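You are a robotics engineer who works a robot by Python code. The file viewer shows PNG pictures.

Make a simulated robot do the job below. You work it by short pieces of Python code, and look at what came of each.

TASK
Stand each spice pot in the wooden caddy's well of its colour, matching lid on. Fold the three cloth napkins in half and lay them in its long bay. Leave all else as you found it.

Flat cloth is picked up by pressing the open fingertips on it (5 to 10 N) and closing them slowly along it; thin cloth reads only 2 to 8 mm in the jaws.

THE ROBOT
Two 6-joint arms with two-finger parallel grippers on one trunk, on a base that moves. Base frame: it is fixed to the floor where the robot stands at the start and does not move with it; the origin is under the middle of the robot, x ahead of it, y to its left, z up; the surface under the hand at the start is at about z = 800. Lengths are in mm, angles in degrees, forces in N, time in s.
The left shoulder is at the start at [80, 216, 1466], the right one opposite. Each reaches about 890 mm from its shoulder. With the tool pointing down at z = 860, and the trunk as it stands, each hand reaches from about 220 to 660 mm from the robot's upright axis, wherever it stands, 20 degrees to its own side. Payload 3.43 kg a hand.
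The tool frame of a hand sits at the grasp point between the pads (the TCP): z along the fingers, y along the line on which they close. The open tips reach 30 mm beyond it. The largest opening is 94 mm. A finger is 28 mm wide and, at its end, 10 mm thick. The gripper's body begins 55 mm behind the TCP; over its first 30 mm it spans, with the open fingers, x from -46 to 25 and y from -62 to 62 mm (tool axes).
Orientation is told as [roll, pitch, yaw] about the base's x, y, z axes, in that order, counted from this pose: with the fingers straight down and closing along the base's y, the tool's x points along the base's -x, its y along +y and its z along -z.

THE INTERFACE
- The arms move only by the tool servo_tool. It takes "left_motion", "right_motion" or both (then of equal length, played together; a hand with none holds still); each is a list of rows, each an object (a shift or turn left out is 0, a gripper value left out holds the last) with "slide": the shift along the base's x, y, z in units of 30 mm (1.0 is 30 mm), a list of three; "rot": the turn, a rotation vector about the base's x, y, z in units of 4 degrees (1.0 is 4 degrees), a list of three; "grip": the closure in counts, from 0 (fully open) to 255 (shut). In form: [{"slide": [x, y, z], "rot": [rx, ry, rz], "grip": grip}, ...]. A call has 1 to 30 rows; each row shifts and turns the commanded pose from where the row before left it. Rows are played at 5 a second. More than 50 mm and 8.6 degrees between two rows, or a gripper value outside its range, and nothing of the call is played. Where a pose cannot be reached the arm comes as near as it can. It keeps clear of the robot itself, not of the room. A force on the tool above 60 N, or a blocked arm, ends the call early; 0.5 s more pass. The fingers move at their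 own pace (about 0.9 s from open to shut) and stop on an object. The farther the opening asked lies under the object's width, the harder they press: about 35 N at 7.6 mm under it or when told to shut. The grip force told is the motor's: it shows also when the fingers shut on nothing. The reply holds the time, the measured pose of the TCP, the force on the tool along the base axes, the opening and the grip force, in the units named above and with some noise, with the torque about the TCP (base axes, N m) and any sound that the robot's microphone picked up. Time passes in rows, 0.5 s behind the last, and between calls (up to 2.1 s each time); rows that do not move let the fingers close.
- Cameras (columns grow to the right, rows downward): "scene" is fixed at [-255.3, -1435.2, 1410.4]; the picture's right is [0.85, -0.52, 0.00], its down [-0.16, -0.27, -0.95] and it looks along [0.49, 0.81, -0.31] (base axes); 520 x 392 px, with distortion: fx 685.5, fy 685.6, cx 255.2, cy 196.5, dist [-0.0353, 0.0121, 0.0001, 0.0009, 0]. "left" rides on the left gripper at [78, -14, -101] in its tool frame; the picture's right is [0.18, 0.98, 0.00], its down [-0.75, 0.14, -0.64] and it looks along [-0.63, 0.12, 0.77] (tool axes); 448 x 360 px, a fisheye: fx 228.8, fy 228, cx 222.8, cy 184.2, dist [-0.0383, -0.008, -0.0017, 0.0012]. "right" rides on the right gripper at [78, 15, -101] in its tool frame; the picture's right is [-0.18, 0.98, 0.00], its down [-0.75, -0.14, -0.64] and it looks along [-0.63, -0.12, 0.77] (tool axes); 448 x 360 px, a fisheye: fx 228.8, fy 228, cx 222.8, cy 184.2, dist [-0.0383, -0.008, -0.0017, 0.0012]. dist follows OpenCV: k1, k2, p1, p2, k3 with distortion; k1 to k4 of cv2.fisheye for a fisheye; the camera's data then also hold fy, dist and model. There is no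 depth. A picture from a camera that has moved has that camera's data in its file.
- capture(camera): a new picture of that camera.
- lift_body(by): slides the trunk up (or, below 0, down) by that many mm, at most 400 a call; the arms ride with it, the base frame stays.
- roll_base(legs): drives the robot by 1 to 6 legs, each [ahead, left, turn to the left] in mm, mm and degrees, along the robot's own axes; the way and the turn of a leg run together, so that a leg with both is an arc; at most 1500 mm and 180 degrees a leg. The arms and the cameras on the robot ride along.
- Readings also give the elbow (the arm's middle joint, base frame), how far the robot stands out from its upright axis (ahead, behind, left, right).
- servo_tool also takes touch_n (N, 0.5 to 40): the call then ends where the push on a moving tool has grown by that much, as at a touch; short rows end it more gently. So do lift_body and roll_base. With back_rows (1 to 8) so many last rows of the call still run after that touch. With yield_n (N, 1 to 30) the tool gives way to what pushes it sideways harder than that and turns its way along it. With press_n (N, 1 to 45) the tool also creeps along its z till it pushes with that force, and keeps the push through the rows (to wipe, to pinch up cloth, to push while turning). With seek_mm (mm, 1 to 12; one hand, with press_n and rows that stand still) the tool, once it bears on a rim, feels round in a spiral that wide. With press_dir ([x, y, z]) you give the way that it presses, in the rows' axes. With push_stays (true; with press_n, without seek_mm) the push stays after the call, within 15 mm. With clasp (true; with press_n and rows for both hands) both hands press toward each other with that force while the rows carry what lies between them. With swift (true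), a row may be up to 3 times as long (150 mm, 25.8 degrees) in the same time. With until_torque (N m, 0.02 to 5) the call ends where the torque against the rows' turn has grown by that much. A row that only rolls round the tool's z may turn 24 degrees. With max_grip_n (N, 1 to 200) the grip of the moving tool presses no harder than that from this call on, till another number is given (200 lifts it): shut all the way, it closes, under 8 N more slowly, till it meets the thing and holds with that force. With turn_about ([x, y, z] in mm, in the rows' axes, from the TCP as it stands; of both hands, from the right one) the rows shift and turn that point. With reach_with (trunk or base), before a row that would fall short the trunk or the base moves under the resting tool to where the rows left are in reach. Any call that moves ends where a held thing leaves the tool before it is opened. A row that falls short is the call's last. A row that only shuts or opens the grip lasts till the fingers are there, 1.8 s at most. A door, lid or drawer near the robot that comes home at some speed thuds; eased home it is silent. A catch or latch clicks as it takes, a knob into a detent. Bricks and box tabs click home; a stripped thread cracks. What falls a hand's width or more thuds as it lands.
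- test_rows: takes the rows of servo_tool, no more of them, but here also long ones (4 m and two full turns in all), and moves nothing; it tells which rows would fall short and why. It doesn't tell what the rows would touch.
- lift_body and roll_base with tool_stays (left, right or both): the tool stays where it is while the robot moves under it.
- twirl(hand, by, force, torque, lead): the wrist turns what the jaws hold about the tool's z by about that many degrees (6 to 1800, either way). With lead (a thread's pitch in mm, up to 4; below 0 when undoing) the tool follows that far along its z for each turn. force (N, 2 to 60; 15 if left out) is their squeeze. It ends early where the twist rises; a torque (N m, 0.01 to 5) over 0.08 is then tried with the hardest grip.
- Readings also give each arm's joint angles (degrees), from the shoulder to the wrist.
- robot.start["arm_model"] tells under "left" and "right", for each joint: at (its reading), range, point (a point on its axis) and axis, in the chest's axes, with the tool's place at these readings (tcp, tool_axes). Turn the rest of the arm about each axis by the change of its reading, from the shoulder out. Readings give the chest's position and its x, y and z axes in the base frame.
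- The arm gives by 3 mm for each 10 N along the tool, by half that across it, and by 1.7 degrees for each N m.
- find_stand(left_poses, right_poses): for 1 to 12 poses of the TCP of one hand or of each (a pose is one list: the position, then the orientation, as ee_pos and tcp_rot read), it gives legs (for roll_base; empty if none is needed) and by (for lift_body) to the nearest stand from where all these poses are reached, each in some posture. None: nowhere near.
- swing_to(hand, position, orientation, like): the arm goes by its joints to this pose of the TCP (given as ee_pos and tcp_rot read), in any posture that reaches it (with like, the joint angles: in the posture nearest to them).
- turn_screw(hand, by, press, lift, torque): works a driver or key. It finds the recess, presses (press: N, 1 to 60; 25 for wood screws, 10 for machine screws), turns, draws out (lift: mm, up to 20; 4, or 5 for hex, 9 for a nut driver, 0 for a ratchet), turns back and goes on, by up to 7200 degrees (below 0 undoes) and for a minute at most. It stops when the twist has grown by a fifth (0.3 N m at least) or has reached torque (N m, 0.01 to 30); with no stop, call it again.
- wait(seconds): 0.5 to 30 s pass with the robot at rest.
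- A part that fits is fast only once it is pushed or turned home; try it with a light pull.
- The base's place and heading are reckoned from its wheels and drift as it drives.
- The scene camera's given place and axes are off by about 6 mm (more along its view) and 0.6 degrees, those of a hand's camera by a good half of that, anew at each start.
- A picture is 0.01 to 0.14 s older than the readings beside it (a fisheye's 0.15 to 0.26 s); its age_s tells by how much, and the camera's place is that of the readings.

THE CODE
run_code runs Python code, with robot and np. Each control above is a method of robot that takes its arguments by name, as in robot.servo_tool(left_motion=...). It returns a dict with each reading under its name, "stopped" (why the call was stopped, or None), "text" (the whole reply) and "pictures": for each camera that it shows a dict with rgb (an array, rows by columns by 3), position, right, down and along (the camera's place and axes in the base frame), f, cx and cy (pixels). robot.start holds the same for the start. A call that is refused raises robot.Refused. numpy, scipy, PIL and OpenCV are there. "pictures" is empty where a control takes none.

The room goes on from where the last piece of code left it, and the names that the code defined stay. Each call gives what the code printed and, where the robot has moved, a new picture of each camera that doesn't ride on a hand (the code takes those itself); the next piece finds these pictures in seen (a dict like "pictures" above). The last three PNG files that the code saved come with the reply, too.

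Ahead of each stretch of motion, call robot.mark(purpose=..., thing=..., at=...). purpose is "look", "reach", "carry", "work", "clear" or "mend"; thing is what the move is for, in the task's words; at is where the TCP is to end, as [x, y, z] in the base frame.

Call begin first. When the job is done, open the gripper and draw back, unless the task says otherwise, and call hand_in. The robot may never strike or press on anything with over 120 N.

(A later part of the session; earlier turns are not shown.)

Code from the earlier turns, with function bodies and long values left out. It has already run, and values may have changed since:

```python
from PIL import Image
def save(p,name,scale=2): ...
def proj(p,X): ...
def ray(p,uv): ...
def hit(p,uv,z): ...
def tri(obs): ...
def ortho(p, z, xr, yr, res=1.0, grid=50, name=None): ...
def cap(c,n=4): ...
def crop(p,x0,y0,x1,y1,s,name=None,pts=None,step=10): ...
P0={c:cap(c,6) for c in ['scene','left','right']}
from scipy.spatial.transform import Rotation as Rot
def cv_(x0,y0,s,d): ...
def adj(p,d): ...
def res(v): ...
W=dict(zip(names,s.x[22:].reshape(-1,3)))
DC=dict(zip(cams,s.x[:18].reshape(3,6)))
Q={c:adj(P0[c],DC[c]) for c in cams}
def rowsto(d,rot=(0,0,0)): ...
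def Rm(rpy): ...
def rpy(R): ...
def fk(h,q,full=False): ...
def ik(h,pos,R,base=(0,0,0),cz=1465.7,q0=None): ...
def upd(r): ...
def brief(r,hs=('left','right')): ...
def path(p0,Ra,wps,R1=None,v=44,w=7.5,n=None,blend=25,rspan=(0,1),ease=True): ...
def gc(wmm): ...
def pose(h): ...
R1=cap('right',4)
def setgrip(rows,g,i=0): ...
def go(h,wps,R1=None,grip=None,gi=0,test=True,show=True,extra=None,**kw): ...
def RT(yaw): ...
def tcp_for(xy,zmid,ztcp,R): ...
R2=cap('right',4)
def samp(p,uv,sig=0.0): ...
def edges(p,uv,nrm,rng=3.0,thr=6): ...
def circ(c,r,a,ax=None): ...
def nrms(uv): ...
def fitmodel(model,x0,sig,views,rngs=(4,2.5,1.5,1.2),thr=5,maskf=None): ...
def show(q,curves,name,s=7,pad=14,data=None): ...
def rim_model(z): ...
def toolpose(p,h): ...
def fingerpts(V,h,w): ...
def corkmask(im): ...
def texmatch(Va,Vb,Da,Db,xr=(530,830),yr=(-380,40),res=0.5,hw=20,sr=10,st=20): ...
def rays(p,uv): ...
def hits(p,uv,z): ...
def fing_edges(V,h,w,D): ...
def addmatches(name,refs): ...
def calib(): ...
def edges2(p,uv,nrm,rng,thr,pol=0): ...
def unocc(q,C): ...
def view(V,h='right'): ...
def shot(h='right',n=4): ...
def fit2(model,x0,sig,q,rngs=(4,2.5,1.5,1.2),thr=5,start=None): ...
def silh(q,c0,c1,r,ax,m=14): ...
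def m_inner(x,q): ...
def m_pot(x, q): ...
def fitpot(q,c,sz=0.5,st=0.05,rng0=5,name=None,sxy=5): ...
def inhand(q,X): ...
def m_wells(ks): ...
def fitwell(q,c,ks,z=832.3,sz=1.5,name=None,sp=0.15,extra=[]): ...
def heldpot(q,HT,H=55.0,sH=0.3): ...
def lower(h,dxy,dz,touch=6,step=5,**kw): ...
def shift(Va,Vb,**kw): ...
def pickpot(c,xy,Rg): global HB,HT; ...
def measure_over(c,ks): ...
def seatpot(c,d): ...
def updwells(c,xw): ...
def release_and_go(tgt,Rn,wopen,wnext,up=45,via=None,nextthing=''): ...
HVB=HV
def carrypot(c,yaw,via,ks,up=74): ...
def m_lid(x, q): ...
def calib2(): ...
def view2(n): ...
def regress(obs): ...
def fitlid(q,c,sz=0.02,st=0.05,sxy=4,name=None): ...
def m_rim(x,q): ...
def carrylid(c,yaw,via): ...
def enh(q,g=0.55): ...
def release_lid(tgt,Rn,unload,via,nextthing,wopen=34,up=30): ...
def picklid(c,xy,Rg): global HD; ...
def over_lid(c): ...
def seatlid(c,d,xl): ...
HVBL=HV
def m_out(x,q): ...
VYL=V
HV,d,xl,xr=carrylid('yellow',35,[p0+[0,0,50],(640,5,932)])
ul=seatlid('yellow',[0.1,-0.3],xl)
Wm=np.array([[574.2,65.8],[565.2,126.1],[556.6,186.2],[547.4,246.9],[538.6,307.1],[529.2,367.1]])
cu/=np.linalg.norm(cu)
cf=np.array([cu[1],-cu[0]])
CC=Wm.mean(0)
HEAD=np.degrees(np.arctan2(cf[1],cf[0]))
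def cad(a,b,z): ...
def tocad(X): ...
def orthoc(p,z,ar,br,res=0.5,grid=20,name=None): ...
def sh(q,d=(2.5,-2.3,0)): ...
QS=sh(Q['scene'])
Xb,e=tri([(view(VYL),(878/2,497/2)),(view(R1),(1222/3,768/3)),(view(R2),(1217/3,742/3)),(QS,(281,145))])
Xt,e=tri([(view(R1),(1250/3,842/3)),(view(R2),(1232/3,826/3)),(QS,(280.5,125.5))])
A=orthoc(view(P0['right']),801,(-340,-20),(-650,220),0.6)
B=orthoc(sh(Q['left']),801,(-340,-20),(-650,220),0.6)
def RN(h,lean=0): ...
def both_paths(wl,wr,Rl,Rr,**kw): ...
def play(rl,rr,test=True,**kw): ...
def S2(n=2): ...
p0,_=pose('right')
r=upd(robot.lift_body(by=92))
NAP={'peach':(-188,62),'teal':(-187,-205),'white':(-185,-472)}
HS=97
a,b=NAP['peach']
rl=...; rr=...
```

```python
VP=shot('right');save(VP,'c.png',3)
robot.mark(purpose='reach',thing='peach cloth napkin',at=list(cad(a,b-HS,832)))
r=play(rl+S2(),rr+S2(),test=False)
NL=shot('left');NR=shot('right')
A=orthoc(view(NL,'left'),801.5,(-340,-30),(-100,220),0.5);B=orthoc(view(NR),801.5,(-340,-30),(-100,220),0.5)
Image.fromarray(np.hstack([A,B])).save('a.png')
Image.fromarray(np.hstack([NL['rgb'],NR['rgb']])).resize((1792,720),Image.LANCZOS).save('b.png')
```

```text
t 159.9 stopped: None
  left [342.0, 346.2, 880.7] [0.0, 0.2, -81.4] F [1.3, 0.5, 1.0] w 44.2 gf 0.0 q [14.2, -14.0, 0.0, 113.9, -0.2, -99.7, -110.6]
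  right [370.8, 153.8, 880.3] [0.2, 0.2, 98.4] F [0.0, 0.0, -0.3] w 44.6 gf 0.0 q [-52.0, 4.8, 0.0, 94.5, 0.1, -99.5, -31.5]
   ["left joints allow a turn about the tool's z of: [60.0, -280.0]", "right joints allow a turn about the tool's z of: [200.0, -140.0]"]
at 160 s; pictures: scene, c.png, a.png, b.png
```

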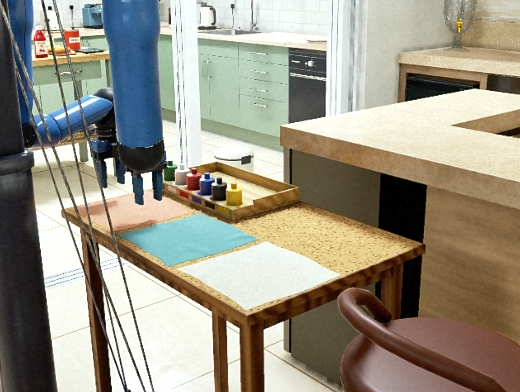

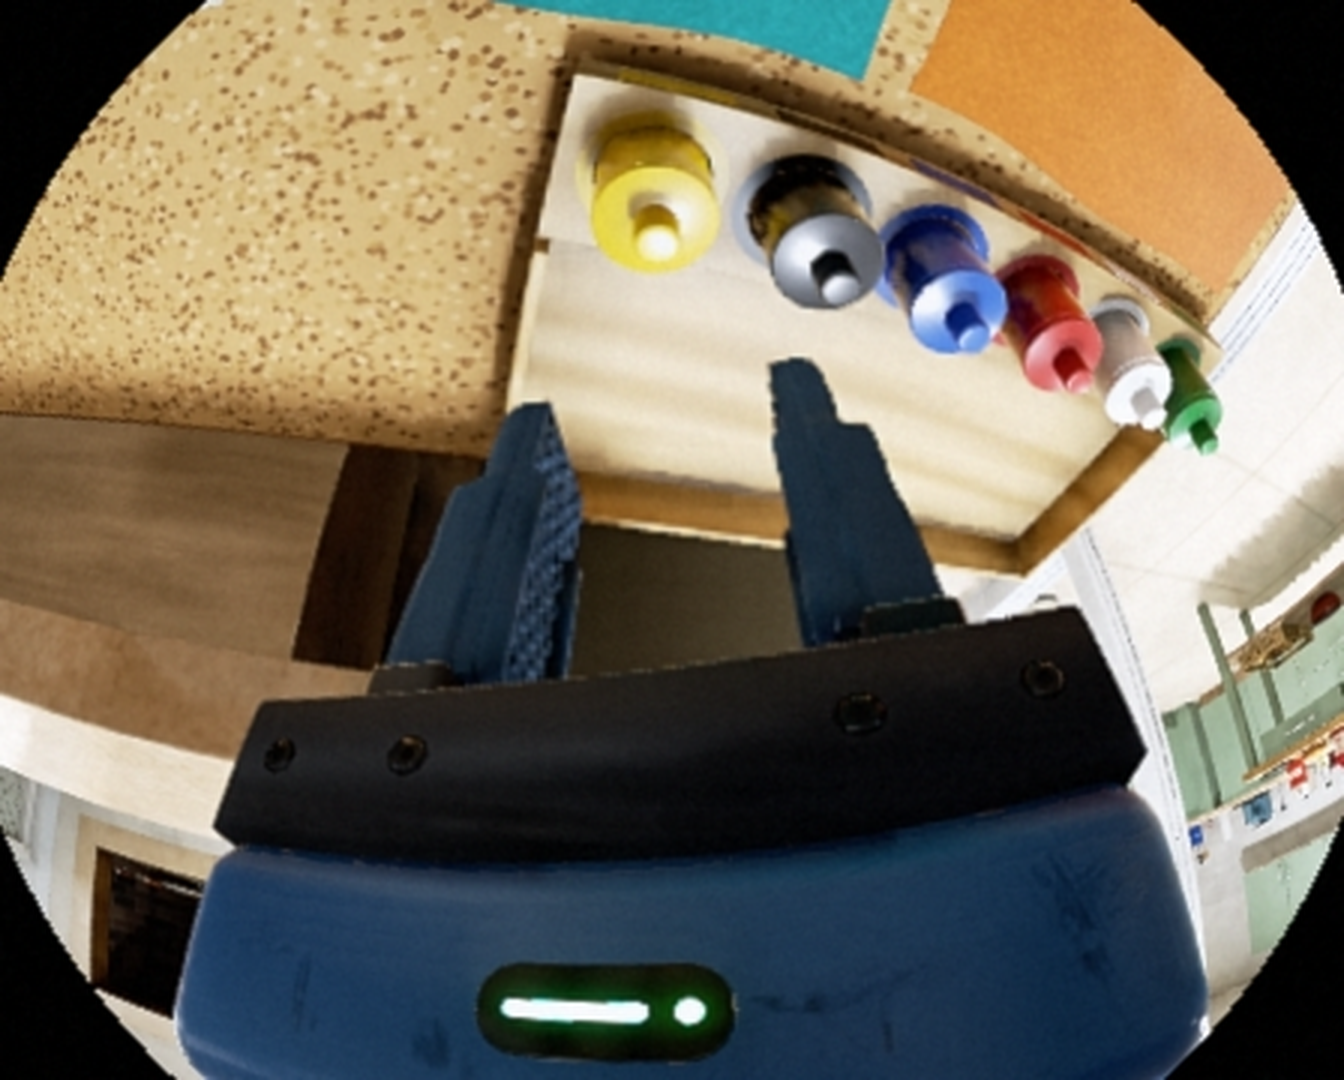

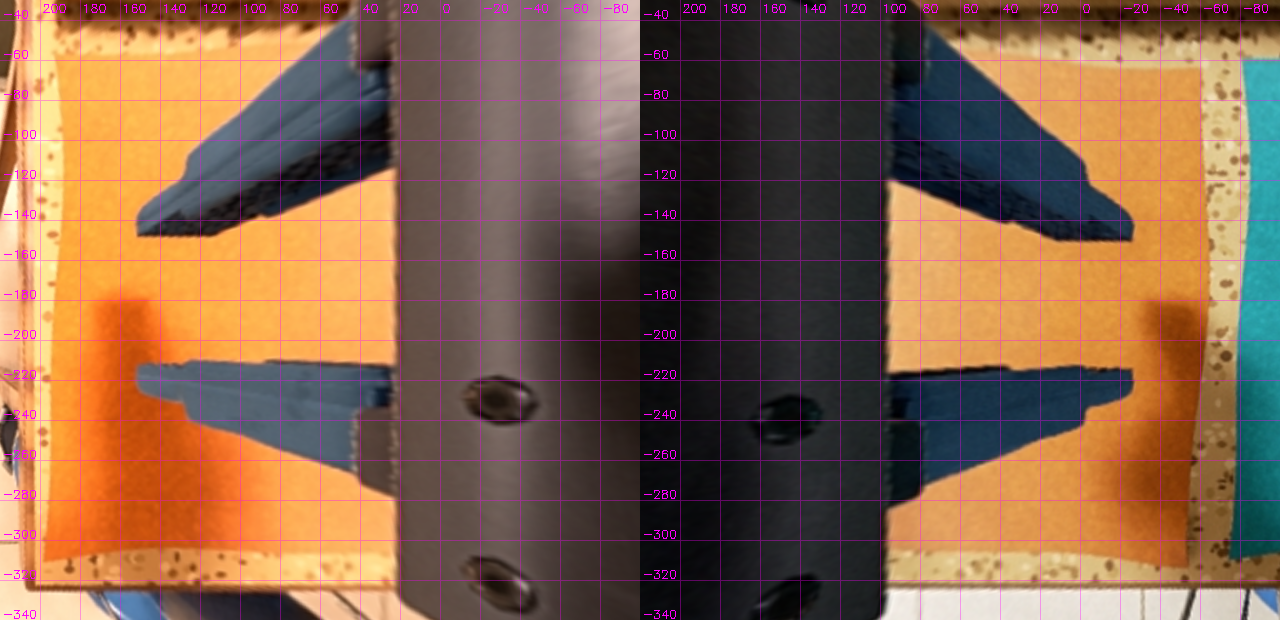

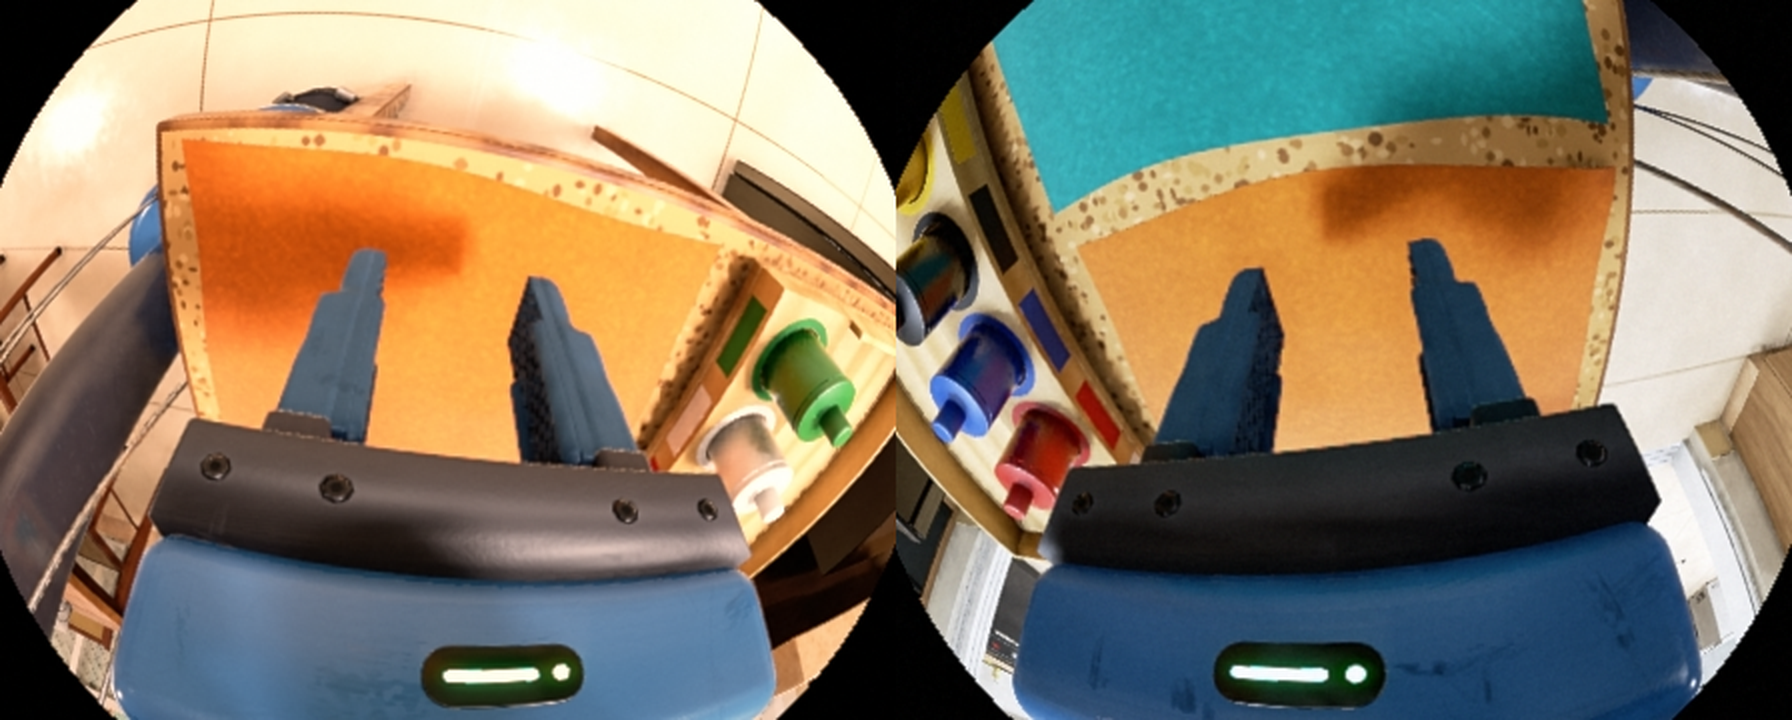

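```python
def pinch(al,bl,ar,br,name,w0=44):
    robot.mark(purpose='reach',thing=name+' cloth napkin',at=list(cad(ar,br,832)))
    rl,rr=both_paths([cad(al,bl,834.5)],[cad(ar,br,834.5)],RN('left'),RN('right'),v=22)
    r=play(rl,rr,test=False)
    robot.mark(purpose='work',thing=name+' cloth napkin',at=list(cad(ar,br,831)))
    ws=[w for w in (56,50,44,38,32,26,20,13) if w<w0]
    rows=S2(6)+[{'slide':[0,0,0],'grip':gc(w)} for w in ws]+[{'slide':[0,0,0],'grip':255}]+S2(2)
    r=play(rows,[dict(x) for x in rows],test=False,press_n=8,max_grip_n=200)
    return r
def duo(name='b.png'):
    L=shot('left');R=shot('right')
    Image.fromarray(np.hstack([L['rgb'],R['rgb']])).resize((1792,720),Image.LANCZOS).save(name);return L,R
r=pinch(-185.5,162,-187,-35,'peach')
L,R=duo()
```

```text
t 161.1 stopped: None
  left [344.7, 349.3, 834.8] [0.0, 0.2, -81.4] F [0.6, 0.6, 2.1] w 44.2 gf 0.1 q [14.5, -13.3, 0.0, 105.0, -0.1, -91.6, -110.9]
  right [372.0, 155.5, 835.3] [0.2, 0.1, 98.4] F [-0.8, -1.5, -0.2] w 44.6 gf 0.0 q [-51.9, 5.3, 0.0, 85.8, 0.1, -91.3, -31.6]
   ["left joints allow a turn about the tool's z of: [60.0, -280.0]", "right joints allow a turn about the tool's z of: [200.0, -140.0]"]
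t 170.2 stopped: None
  left [345.1, 349.1, 831.2] [0.2, 0.0, -81.8] F [0.6, -0.8, 9.0] w 2.0 gf 35.0 q [14.6, -13.1, 0.0, 104.1, 0.1, -90.8, -111.3]
  right [371.6, 155.6, 831.1] [0.0, 0.1, 98.4] F [-1.8, -1.3, 9.6] w 2.6 gf 5.2 q [-51.9, 5.4, 0.0, 84.8, 0.0, -90.4, -31.5]
   ["left joints allow a turn about the tool's z of: [60.0, -280.0]", "right joints allow a turn about the tool's z of: [200.0, -140.0]"]
at 170 s; pictures: scene, b.png
```

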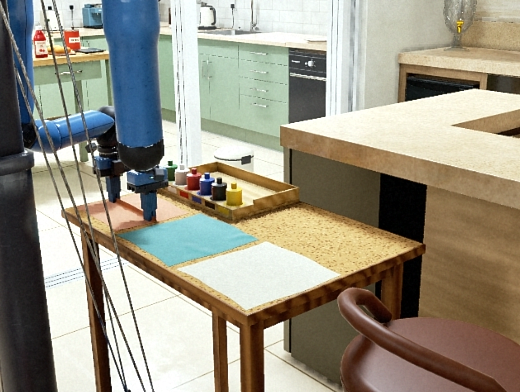

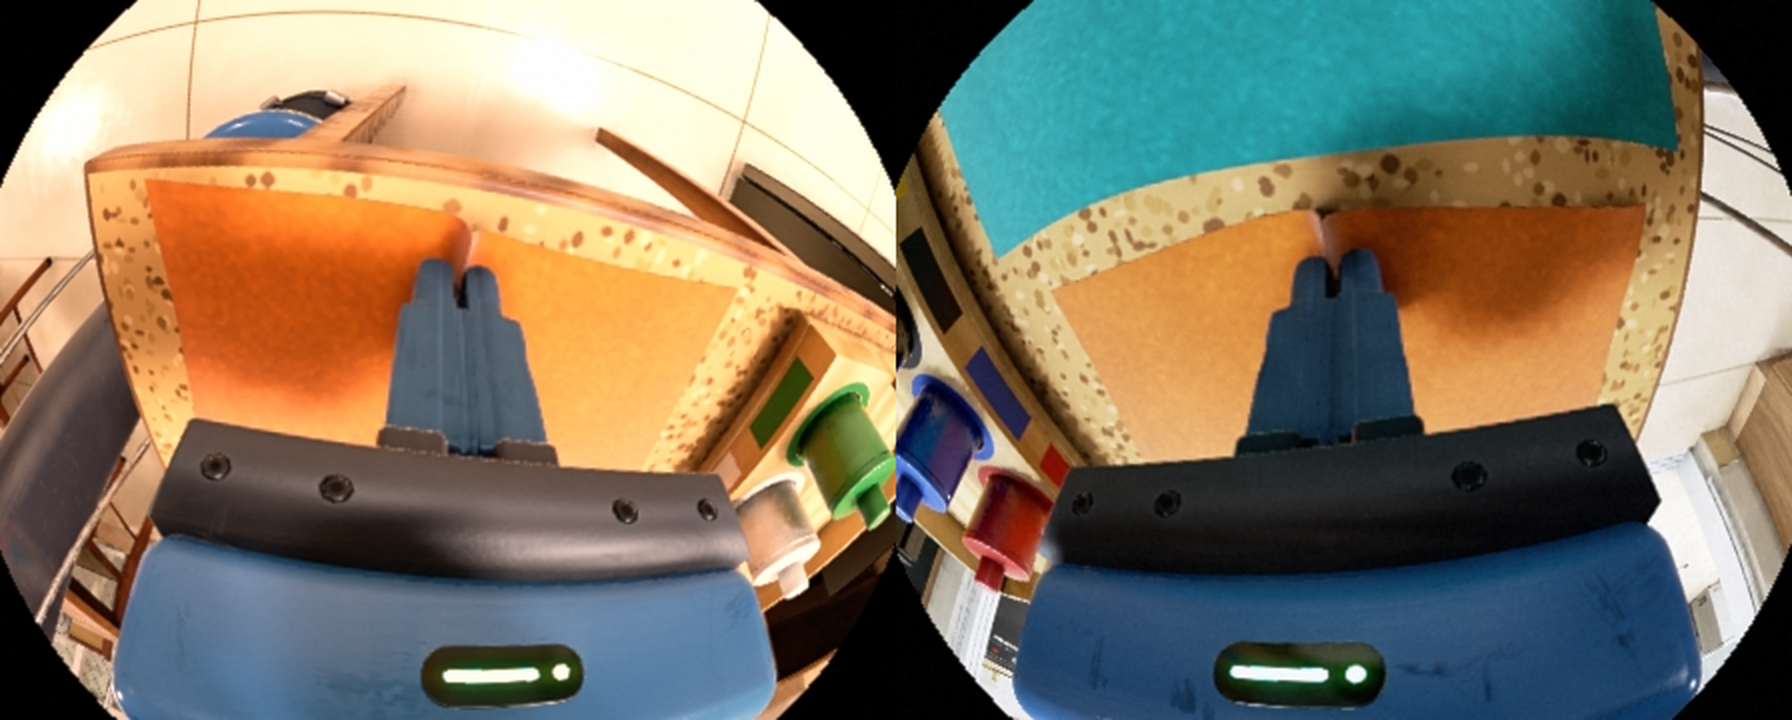

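```python
A=orthoc(view(L,'left'),801.5,(-340,-30),(60,220),0.4);B=orthoc(view(R),801.5,(-340,-30),(-100,60),0.4)
Image.fromarray(np.hstack([A,B])).save('a.png')
Image.fromarray(np.hstack([crop(enh(L,0.8),195,90,265,170,9),crop(enh(R,0.6),180,90,250,170,9)])).save('b.png')
S=cap('scene',6);crop(S,55,160,205,245,9,'c.png')
```

```text
at 170 s; pictures: a.png, b.png, c.png
```

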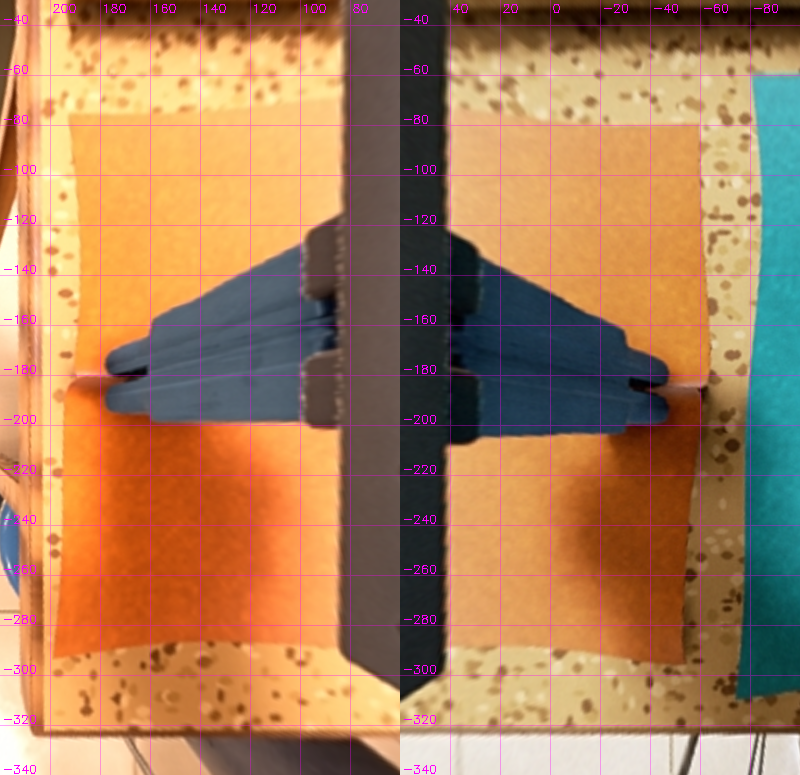

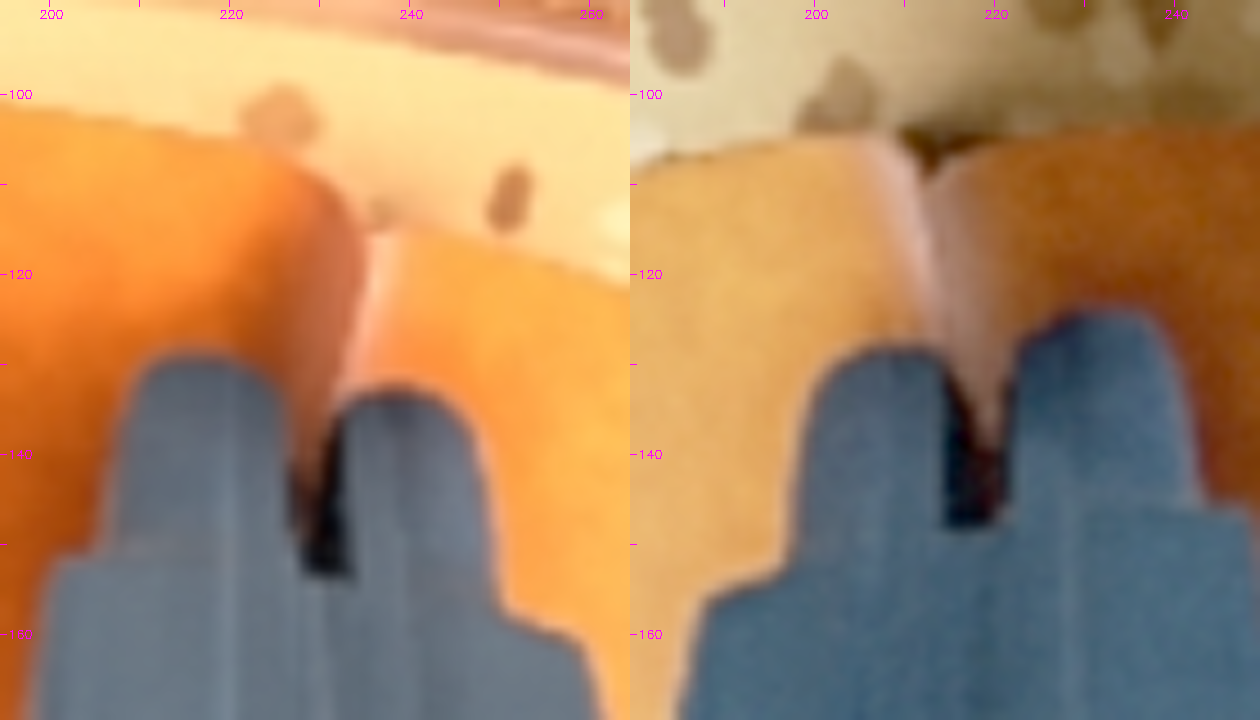

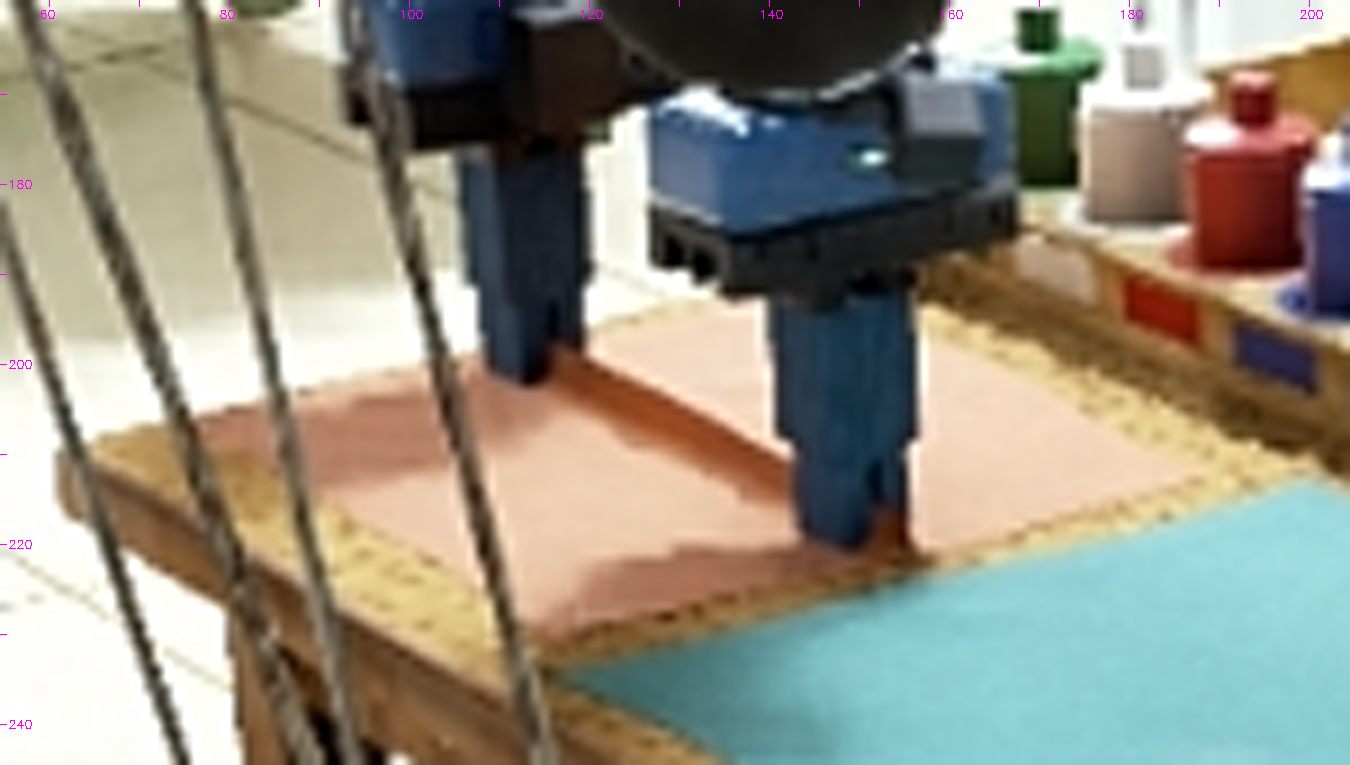

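```python
def tipT(h,a,b,z,lean): return cad(a,b,z)-30*RN(h,lean)[:,2]
BC=15;HS=98.5
pl,_=pose('left');pr,_=pose('right')
robot.mark(purpose='work',thing='peach cloth napkin',at=list(tipT('right',-120,BC+15-HS,1008,15)))
rl,rr=both_paths([pl+[0,0,100],tipT('left',-120,BC+15+HS,1008,15)],[pr+[0,0,100],tipT('right',-120,BC+15-HS,1008,15)],RN('left',15),RN('right',15),v=24,blend=60,rspan=(0.15,1))
g=[{'slide':[0,0,0],'grip':255}]
r=play(g+rl+S2(),[dict(g[0])]+rr+S2())
L,R=duo()
S=cap('scene',4);crop(S,80,90,280,240,6,'c.png')
```

```text
Traceback (most recent call last):
  File "code60", line 8, in <module>
    r=play(g+rl+S2(),[dict(g[0])]+rr+S2())
  File "code56", line 12, in play
    if not t.startswith('every'): raise RuntimeError(t)
                                  ^^^^^^^^^^^^^^^^^^^^^
RuntimeError: right hand would fall short: row 12 (row 12: joint 5 at its end (1 is at the shoulder); short by 8.0 mm and 0.0 degrees; the last pose is in reach with the trunk moved by 50.0 mm; with reach_with the robot looks for a place from which the rows are in reach)
at 170 s; pictures: scene
```

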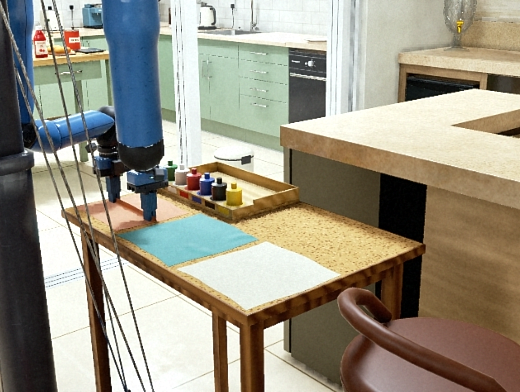

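```python
BASE=(87.1,-13.2,14.93);CZ=1428.7
def chk(a,bc,z,lean,cz=None):
    o=[]
    for h,s in (('left',1),('right',-1)):
        q,e,el=ik(h,tipT(h,a,bc+s*HS,z,lean),RN(h,lean),BASE,cz or CZ);o.append((int(q[2]),int(q[3]),int(q[4]),e))
    print(a,bc,z,lean,o)
for lean in (15,20,25):
    for a,bc,z in [(-170,60,930),(-120,30,990),(-60,20,1008),(0,15,1008),(60,15,1008),(180,15,935)]: chk(a,bc,z,lean)
for a,bc,z,lean in [(120,15,880,15),(70,15,828,8),(70,15,828,0)]: chk(a,bc,z,lean)
```

```text
-170 60 930 15 [(130, 6, -98, 0.0), (110, -14, -105, 0.0)]
-120 30 990 15 [(133, 4, -110, 0.0), (117, -13, -114, 0.0)]
-60 20 1008 15 [(126, 3, -113, 0.0), (113, -12, -114, 0.0)]
0 15 1008 15 [(115, 2, -111, 0.0), (105, -10, -111, 0.0)]
60 15 1008 15 [(103, 2, -107, 0.0), (94, -9, -106, 0.0)]
180 15 935 15 [(62, 1, -83, 0.0), (54, -7, -81, 0.0)]
-170 60 930 20 [(132, 9, -92, 0.0), (110, -19, -103, 0.0)]
-120 30 990 20 [(135, 5, -104, 0.0), (118, -18, -111, 0.0)]
-60 20 1008 20 [(129, 4, -108, 0.0), (115, -16, -111, 0.0)]
0 15 1008 20 [(118, 3, -106, 0.0), (107, -14, -107, 0.0)]
60 15 1008 20 [(107, 2, -103, 0.0), (97, -12, -103, 0.0)]
180 15 935 20 [(68, 2, -80, 0.0), (60, -10, -79, 0.0)]
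-170 60 930 25 [(132, 12, -85, 0.0), (111, -24, -100, 0.0)]
-120 30 990 25 [(137, 7, -97, 0.0), (119, -22, -107, 0.0)]
-60 20 1008 25 [(131, 5, -101, 0.0), (117, -20, -107, 0.0)]
0 15 1008 25 [(121, 4, -100, 0.0), (109, -18, -103, 0.0)]
60 15 1008 25 [(110, 3, -97, 0.0), (100, -15, -99, 0.0)]
180 15 935 25 [(73, 2, -76, 0.0), (64, -13, -76, 0.0)]
120 15 880 15 [(72, 1, -81, 0.0), (63, -8, -79, 0.0)]
70 15 828 8 [(69, 1, -81, 0.0), (58, -4, -79, 0.0)]
70 15 828 0 [(59, 0, -86, 0.0), (48, 0, -81, 0.0)]
at 170 s; pictures: none, as the robot has not moved
```

```python
LN=20
robot.mark(purpose='work',thing='peach cloth napkin',at=list(tipT('right',-90,BC+10-HS,1006,LN)))
rl,rr=both_paths([pl+[0,0,105],tipT('left',-90,BC+10+HS,1006,LN)],[pr+[0,0,105],tipT('right',-90,BC+10-HS,1006,LN)],RN('left',LN),RN('right',LN),v=24,blend=60,rspan=(0.12,0.75))
g=[{'slide':[0,0,0],'grip':255}]
r=play(g+rl+S2(),[dict(g[0])]+rr+S2())
L,R=duo()
S=cap('scene',4);crop(S,80,90,280,240,6,'c.png')
```

```text
t 173.5 stopped: None
  left [434.4, 323.8, 1031.7] [19.6, -0.1, -81.5] F [-0.5, -1.4, -0.7] w 2.0 gf 35.1 q [6.0, -5.9, 0.0, 132.7, 4.4, -107.6, -100.3]
  right [464.2, 129.1, 1030.9] [-20.1, -0.1, 98.7] F [-0.4, 1.1, -1.3] w 2.3 gf 4.3 q [-46.4, 7.1, 0.0, 117.5, -17.0, -111.1, -45.4]
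   ["left joints allow a turn about the tool's z of: [70.0, -270.0]", "right joints allow a turn about the tool's z of: [210.0, -120.0]"]
at 174 s; pictures: scene, b.png, c.png
```

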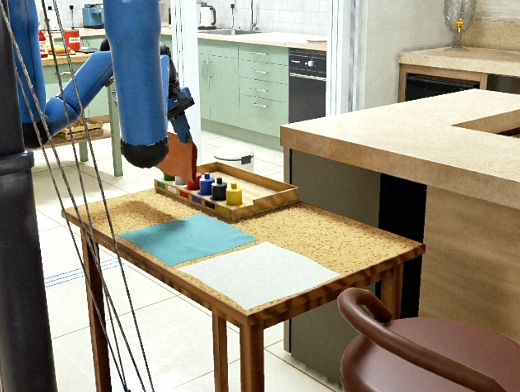

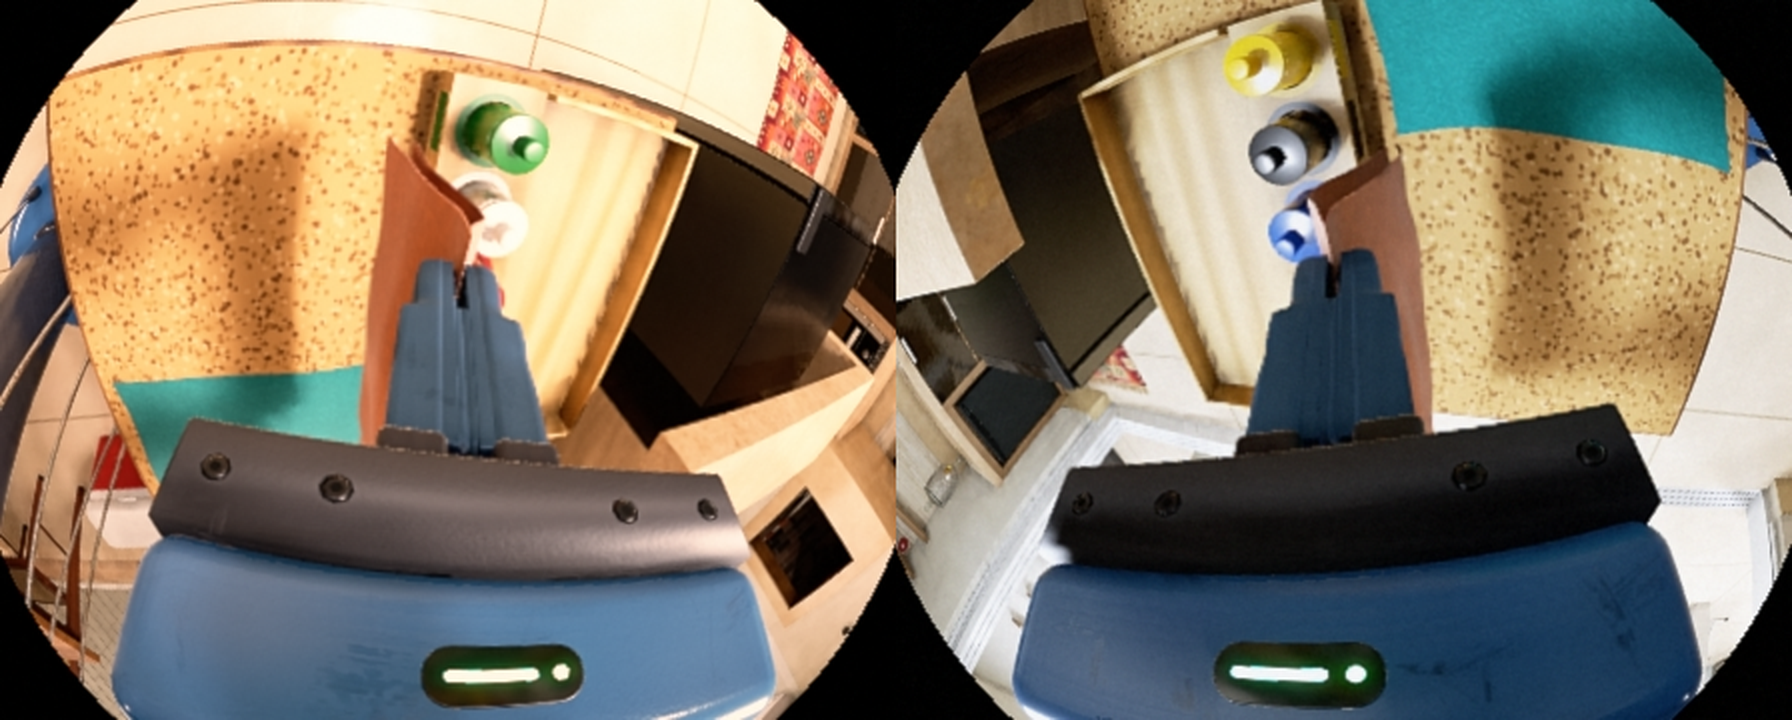

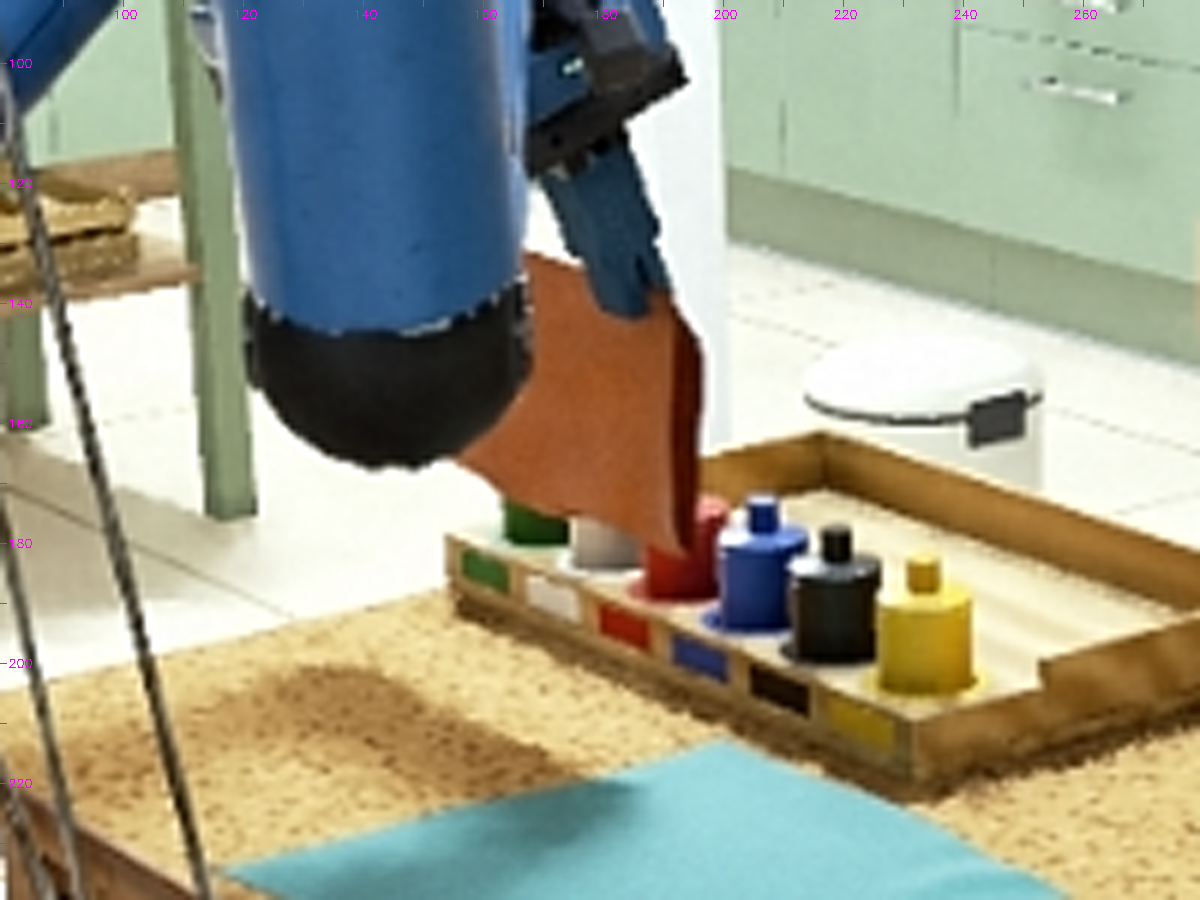

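```python
X,e=tri([(QS,(193.3,182)),(view(R),(251,78.5))]);print(tocad(X),e)
for h in ('left','right'):
    p,Rr=pose(h);print(h,tocad(p+30*Rr[:,2]))
for z in (890,895,900): print(tocad(hit(view(L,'left'),(194,70),z)),tocad(hit(view(R),(251,78.5),z)),tocad(hit(QS,(193.3,182),z)))
Image.fromarray(np.hstack([crop(enh(L,0.8),170,55,270,170,7),crop(enh(R,0.6),180,55,280,170,7)])).save('b.png')
```

```text
[-82.9  -86.78 891.97] [0.5 0.5]
left [ -90.27  123.39 1003.44]
right [ -89.31  -73.44 1002.73]
[-86.04 152.99 890.  ] [-81.91 -86.51 890.  ] [-79.77 -81.22 890.  ]
[-87.36 154.07 895.  ] [-83.33 -87.83 895.  ] [-89.   -95.01 895.  ]
[-88.68 155.15 900.  ] [-84.75 -89.15 900.  ] [ -98.23 -108.79  900.  ]
at 174 s; pictures: b.png
```

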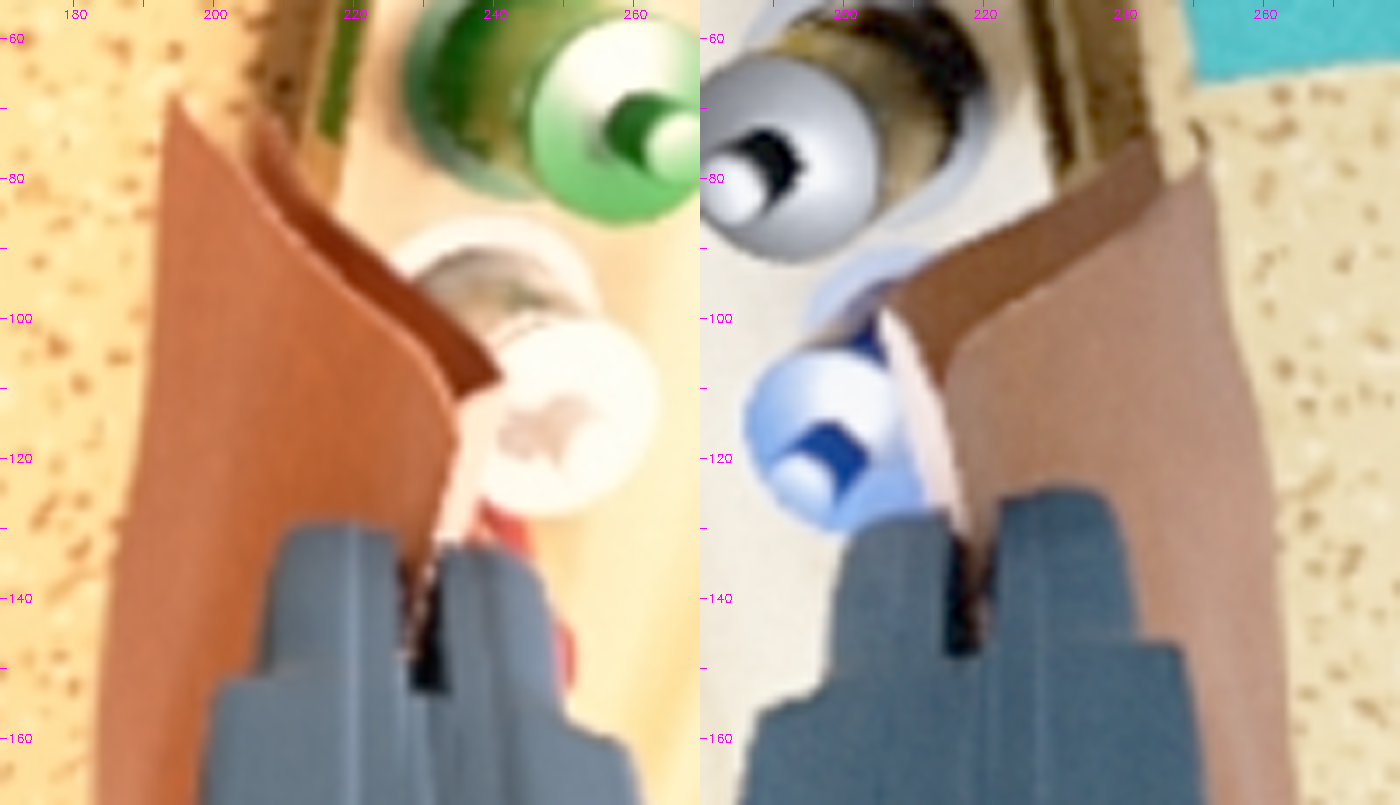

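```python
def tippath(pts,n_per=None,v=22,ease=True,bc=None):
    """pts: (a,b,z,lean) of the middle between the fingertips; smooth spline from where the hands are"""
    from scipy.interpolate import PchipInterpolator
    st={}
    for h in('left','right'):
        p,Rr=pose(h);st[h]=(p,Rr,tocad(p+30*Rr[:,2]))
    ln0=np.degrees(np.arcsin(np.mean([st[h][1][:2,2]@cf for h in st])))
    mid=(st['left'][2]+st['right'][2])/2
    Pn=np.array([[*mid,ln0]]+[list(p) for p in pts],float)
    s=np.r_[0,np.cumsum(np.linalg.norm(np.diff(Pn[:,:3],axis=0),axis=1))]
    F=PchipInterpolator(s,Pn);n=1
    while True:
        k=np.array([min(1,(i+0.6)/2.6,(n-1-i+0.45)/3.0) for i in range(n)]) if ease else np.ones(n)
        u=np.r_[0,np.cumsum(k)]/k.sum()
        if np.diff(u).max()*s[-1]<=v: break
        n+=1
    Z=F(u*s[-1]);out=[]
    for h,sg in(('left',1),('right',-1)):
        X=np.array([tipT(h,z[0],z[1]+sg*HS,z[2],z[3]) for z in Z]);Rs=[RN(h,z[3]) for z in Z]
        X+=(st[h][0]-X[0])*(1-u)[:,None]
        dr=Rot.from_matrix(st[h][1]@Rs[0].T).as_rotvec();Rs=[Rot.from_rotvec(dr*(1-ui)).as_matrix()@Ri for ui,Ri in zip(u,Rs)]
        out.append([{'slide':list((X[i+1]-X[i])/30),'rot':list(np.degrees(Rot.from_matrix(Rs[i+1]@Rs[i].T).as_rotvec())/4)} for i in range(n)])
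    return out
def tips():
    for h in ('left','right'):
        p,Rr=pose(h);print(h,'tip',tocad(p+30*Rr[:,2]))
robot.mark(purpose='carry',thing='peach cloth napkin',at=list(tipT('right',70,BC-HS,826,10)))
rl,rr=tippath([(-45,BC+5,1016,21),(40,BC,1014,21),(130,BC,950,20),(166,BC,932,20)],v=20)
r=play(rl+S2(),rr+S2());tips()
L,R=duo()
S=cap('scene',4);crop(S,140,100,320,235,7,'c.png')
```

```text
t 178.4 stopped: None
  left [689.2, 351.4, 960.7] [20.2, -0.2, -81.3] F [-1.0, -1.2, -0.2] w 2.0 gf 34.6 q [-1.1, 28.8, 0.0, 72.2, 1.9, -80.9, -95.0]
  right [718.2, 156.5, 959.8] [-20.1, -0.1, 98.8] F [-1.1, -0.3, -2.0] w 2.3 gf 3.8 q [-24.0, 33.7, 0.0, 63.8, -10.0, -80.1, -59.6]
   ["left joints allow a turn about the tool's z of: [70.0, -260.0]", "right joints allow a turn about the tool's z of: [230.0, -110.0]"]
left tip [166.11 113.04 932.55]
right tip [165.95 -83.84 931.63]
at 179 s; pictures: scene, b.png, c.png
```

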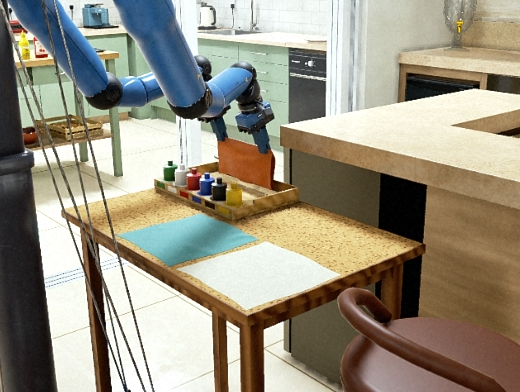

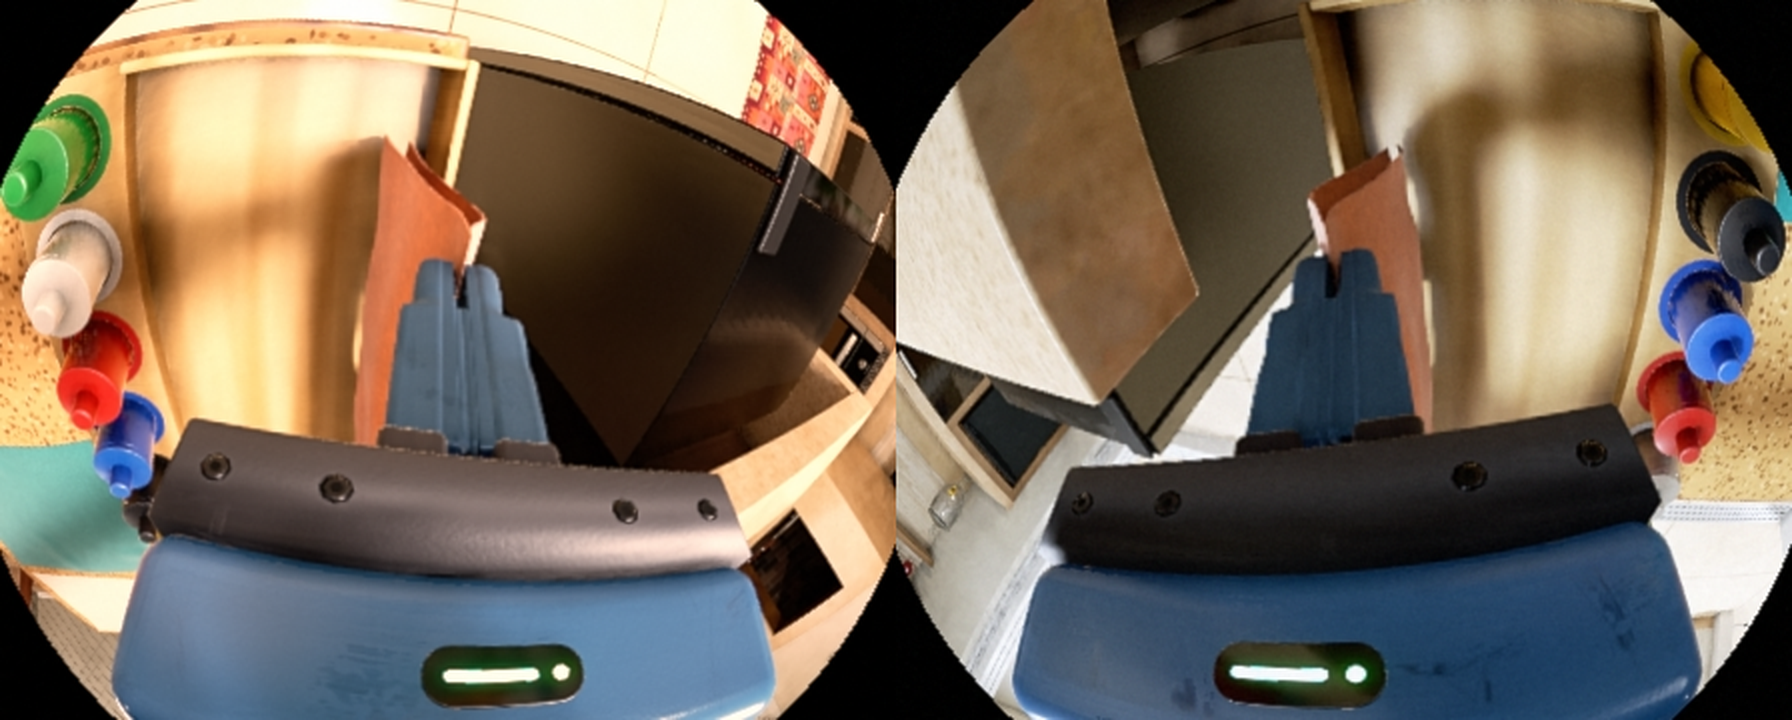

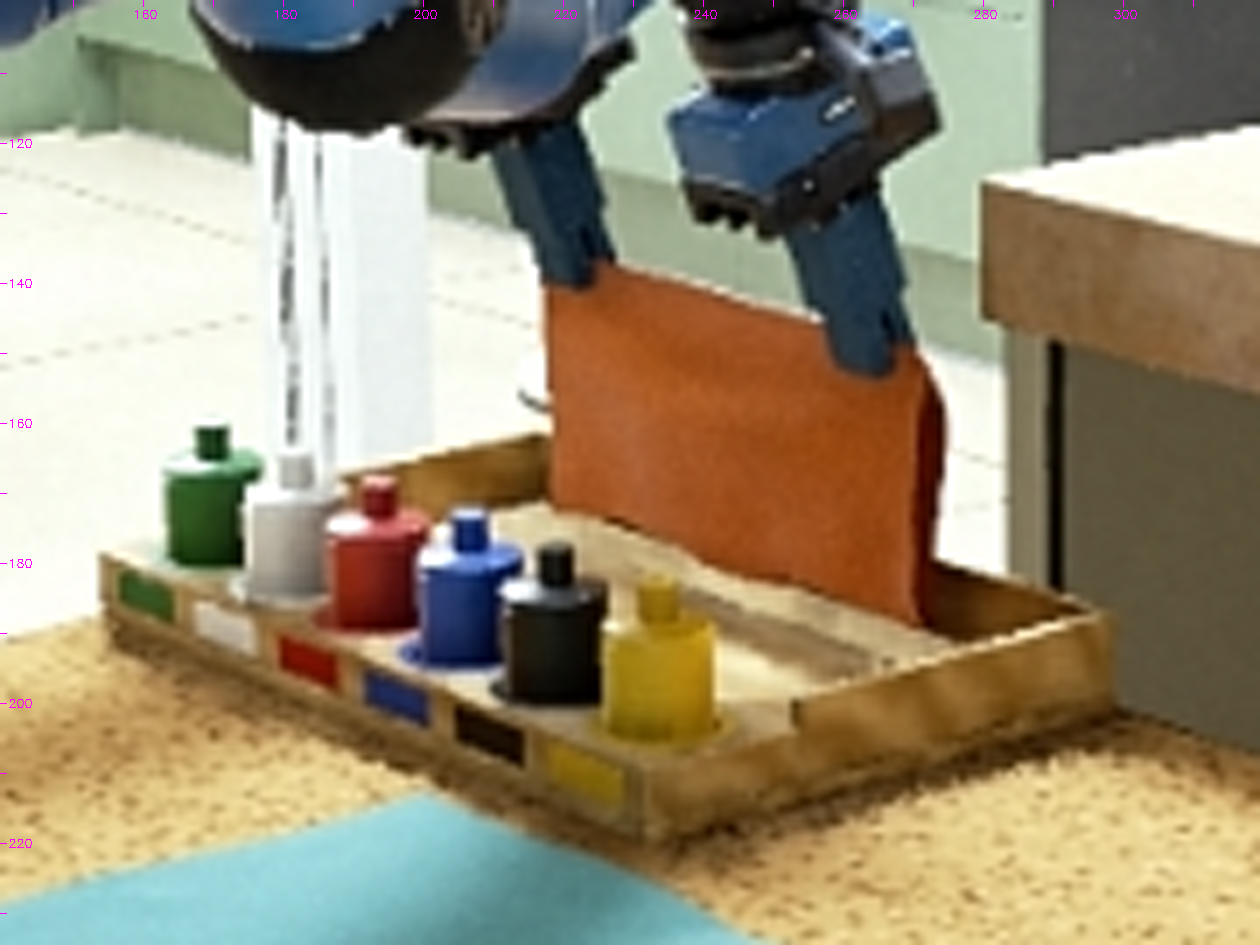

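```python
rl,rr=tippath([(167,BC,923,20),(152,BC,916,20),(130,BC,900,20),(115,BC,884,20)],v=10)
r=play(rl+S2(1),rr+S2(1));tips()
L,R=duo()
S=cap('scene',4);crop(S,140,100,320,235,7,'c.png')
```

```text
t 181.1 stopped: None
  left [638.3, 344.1, 911.7] [20.0, -0.2, -81.8] F [3.2, -0.2, 1.2] w 2.0 gf 35.3 q [-0.4, 19.4, 0.0, 78.2, 2.4, -77.7, -96.4]
  right [667.7, 149.5, 911.7] [-20.0, -0.1, 98.3] F [0.3, 0.7, -1.4] w 2.3 gf 4.2 q [-27.0, 25.5, 0.0, 68.8, -11.1, -77.6, -55.5]
   ["left joints allow a turn about the tool's z of: [70.0, -260.0]", "right joints allow a turn about the tool's z of: [220.0, -110.0]"]
left tip [114.59 113.25 883.51]
right tip [114.92 -83.39 883.51]
at 182 s; pictures: scene, b.png, c.png
```

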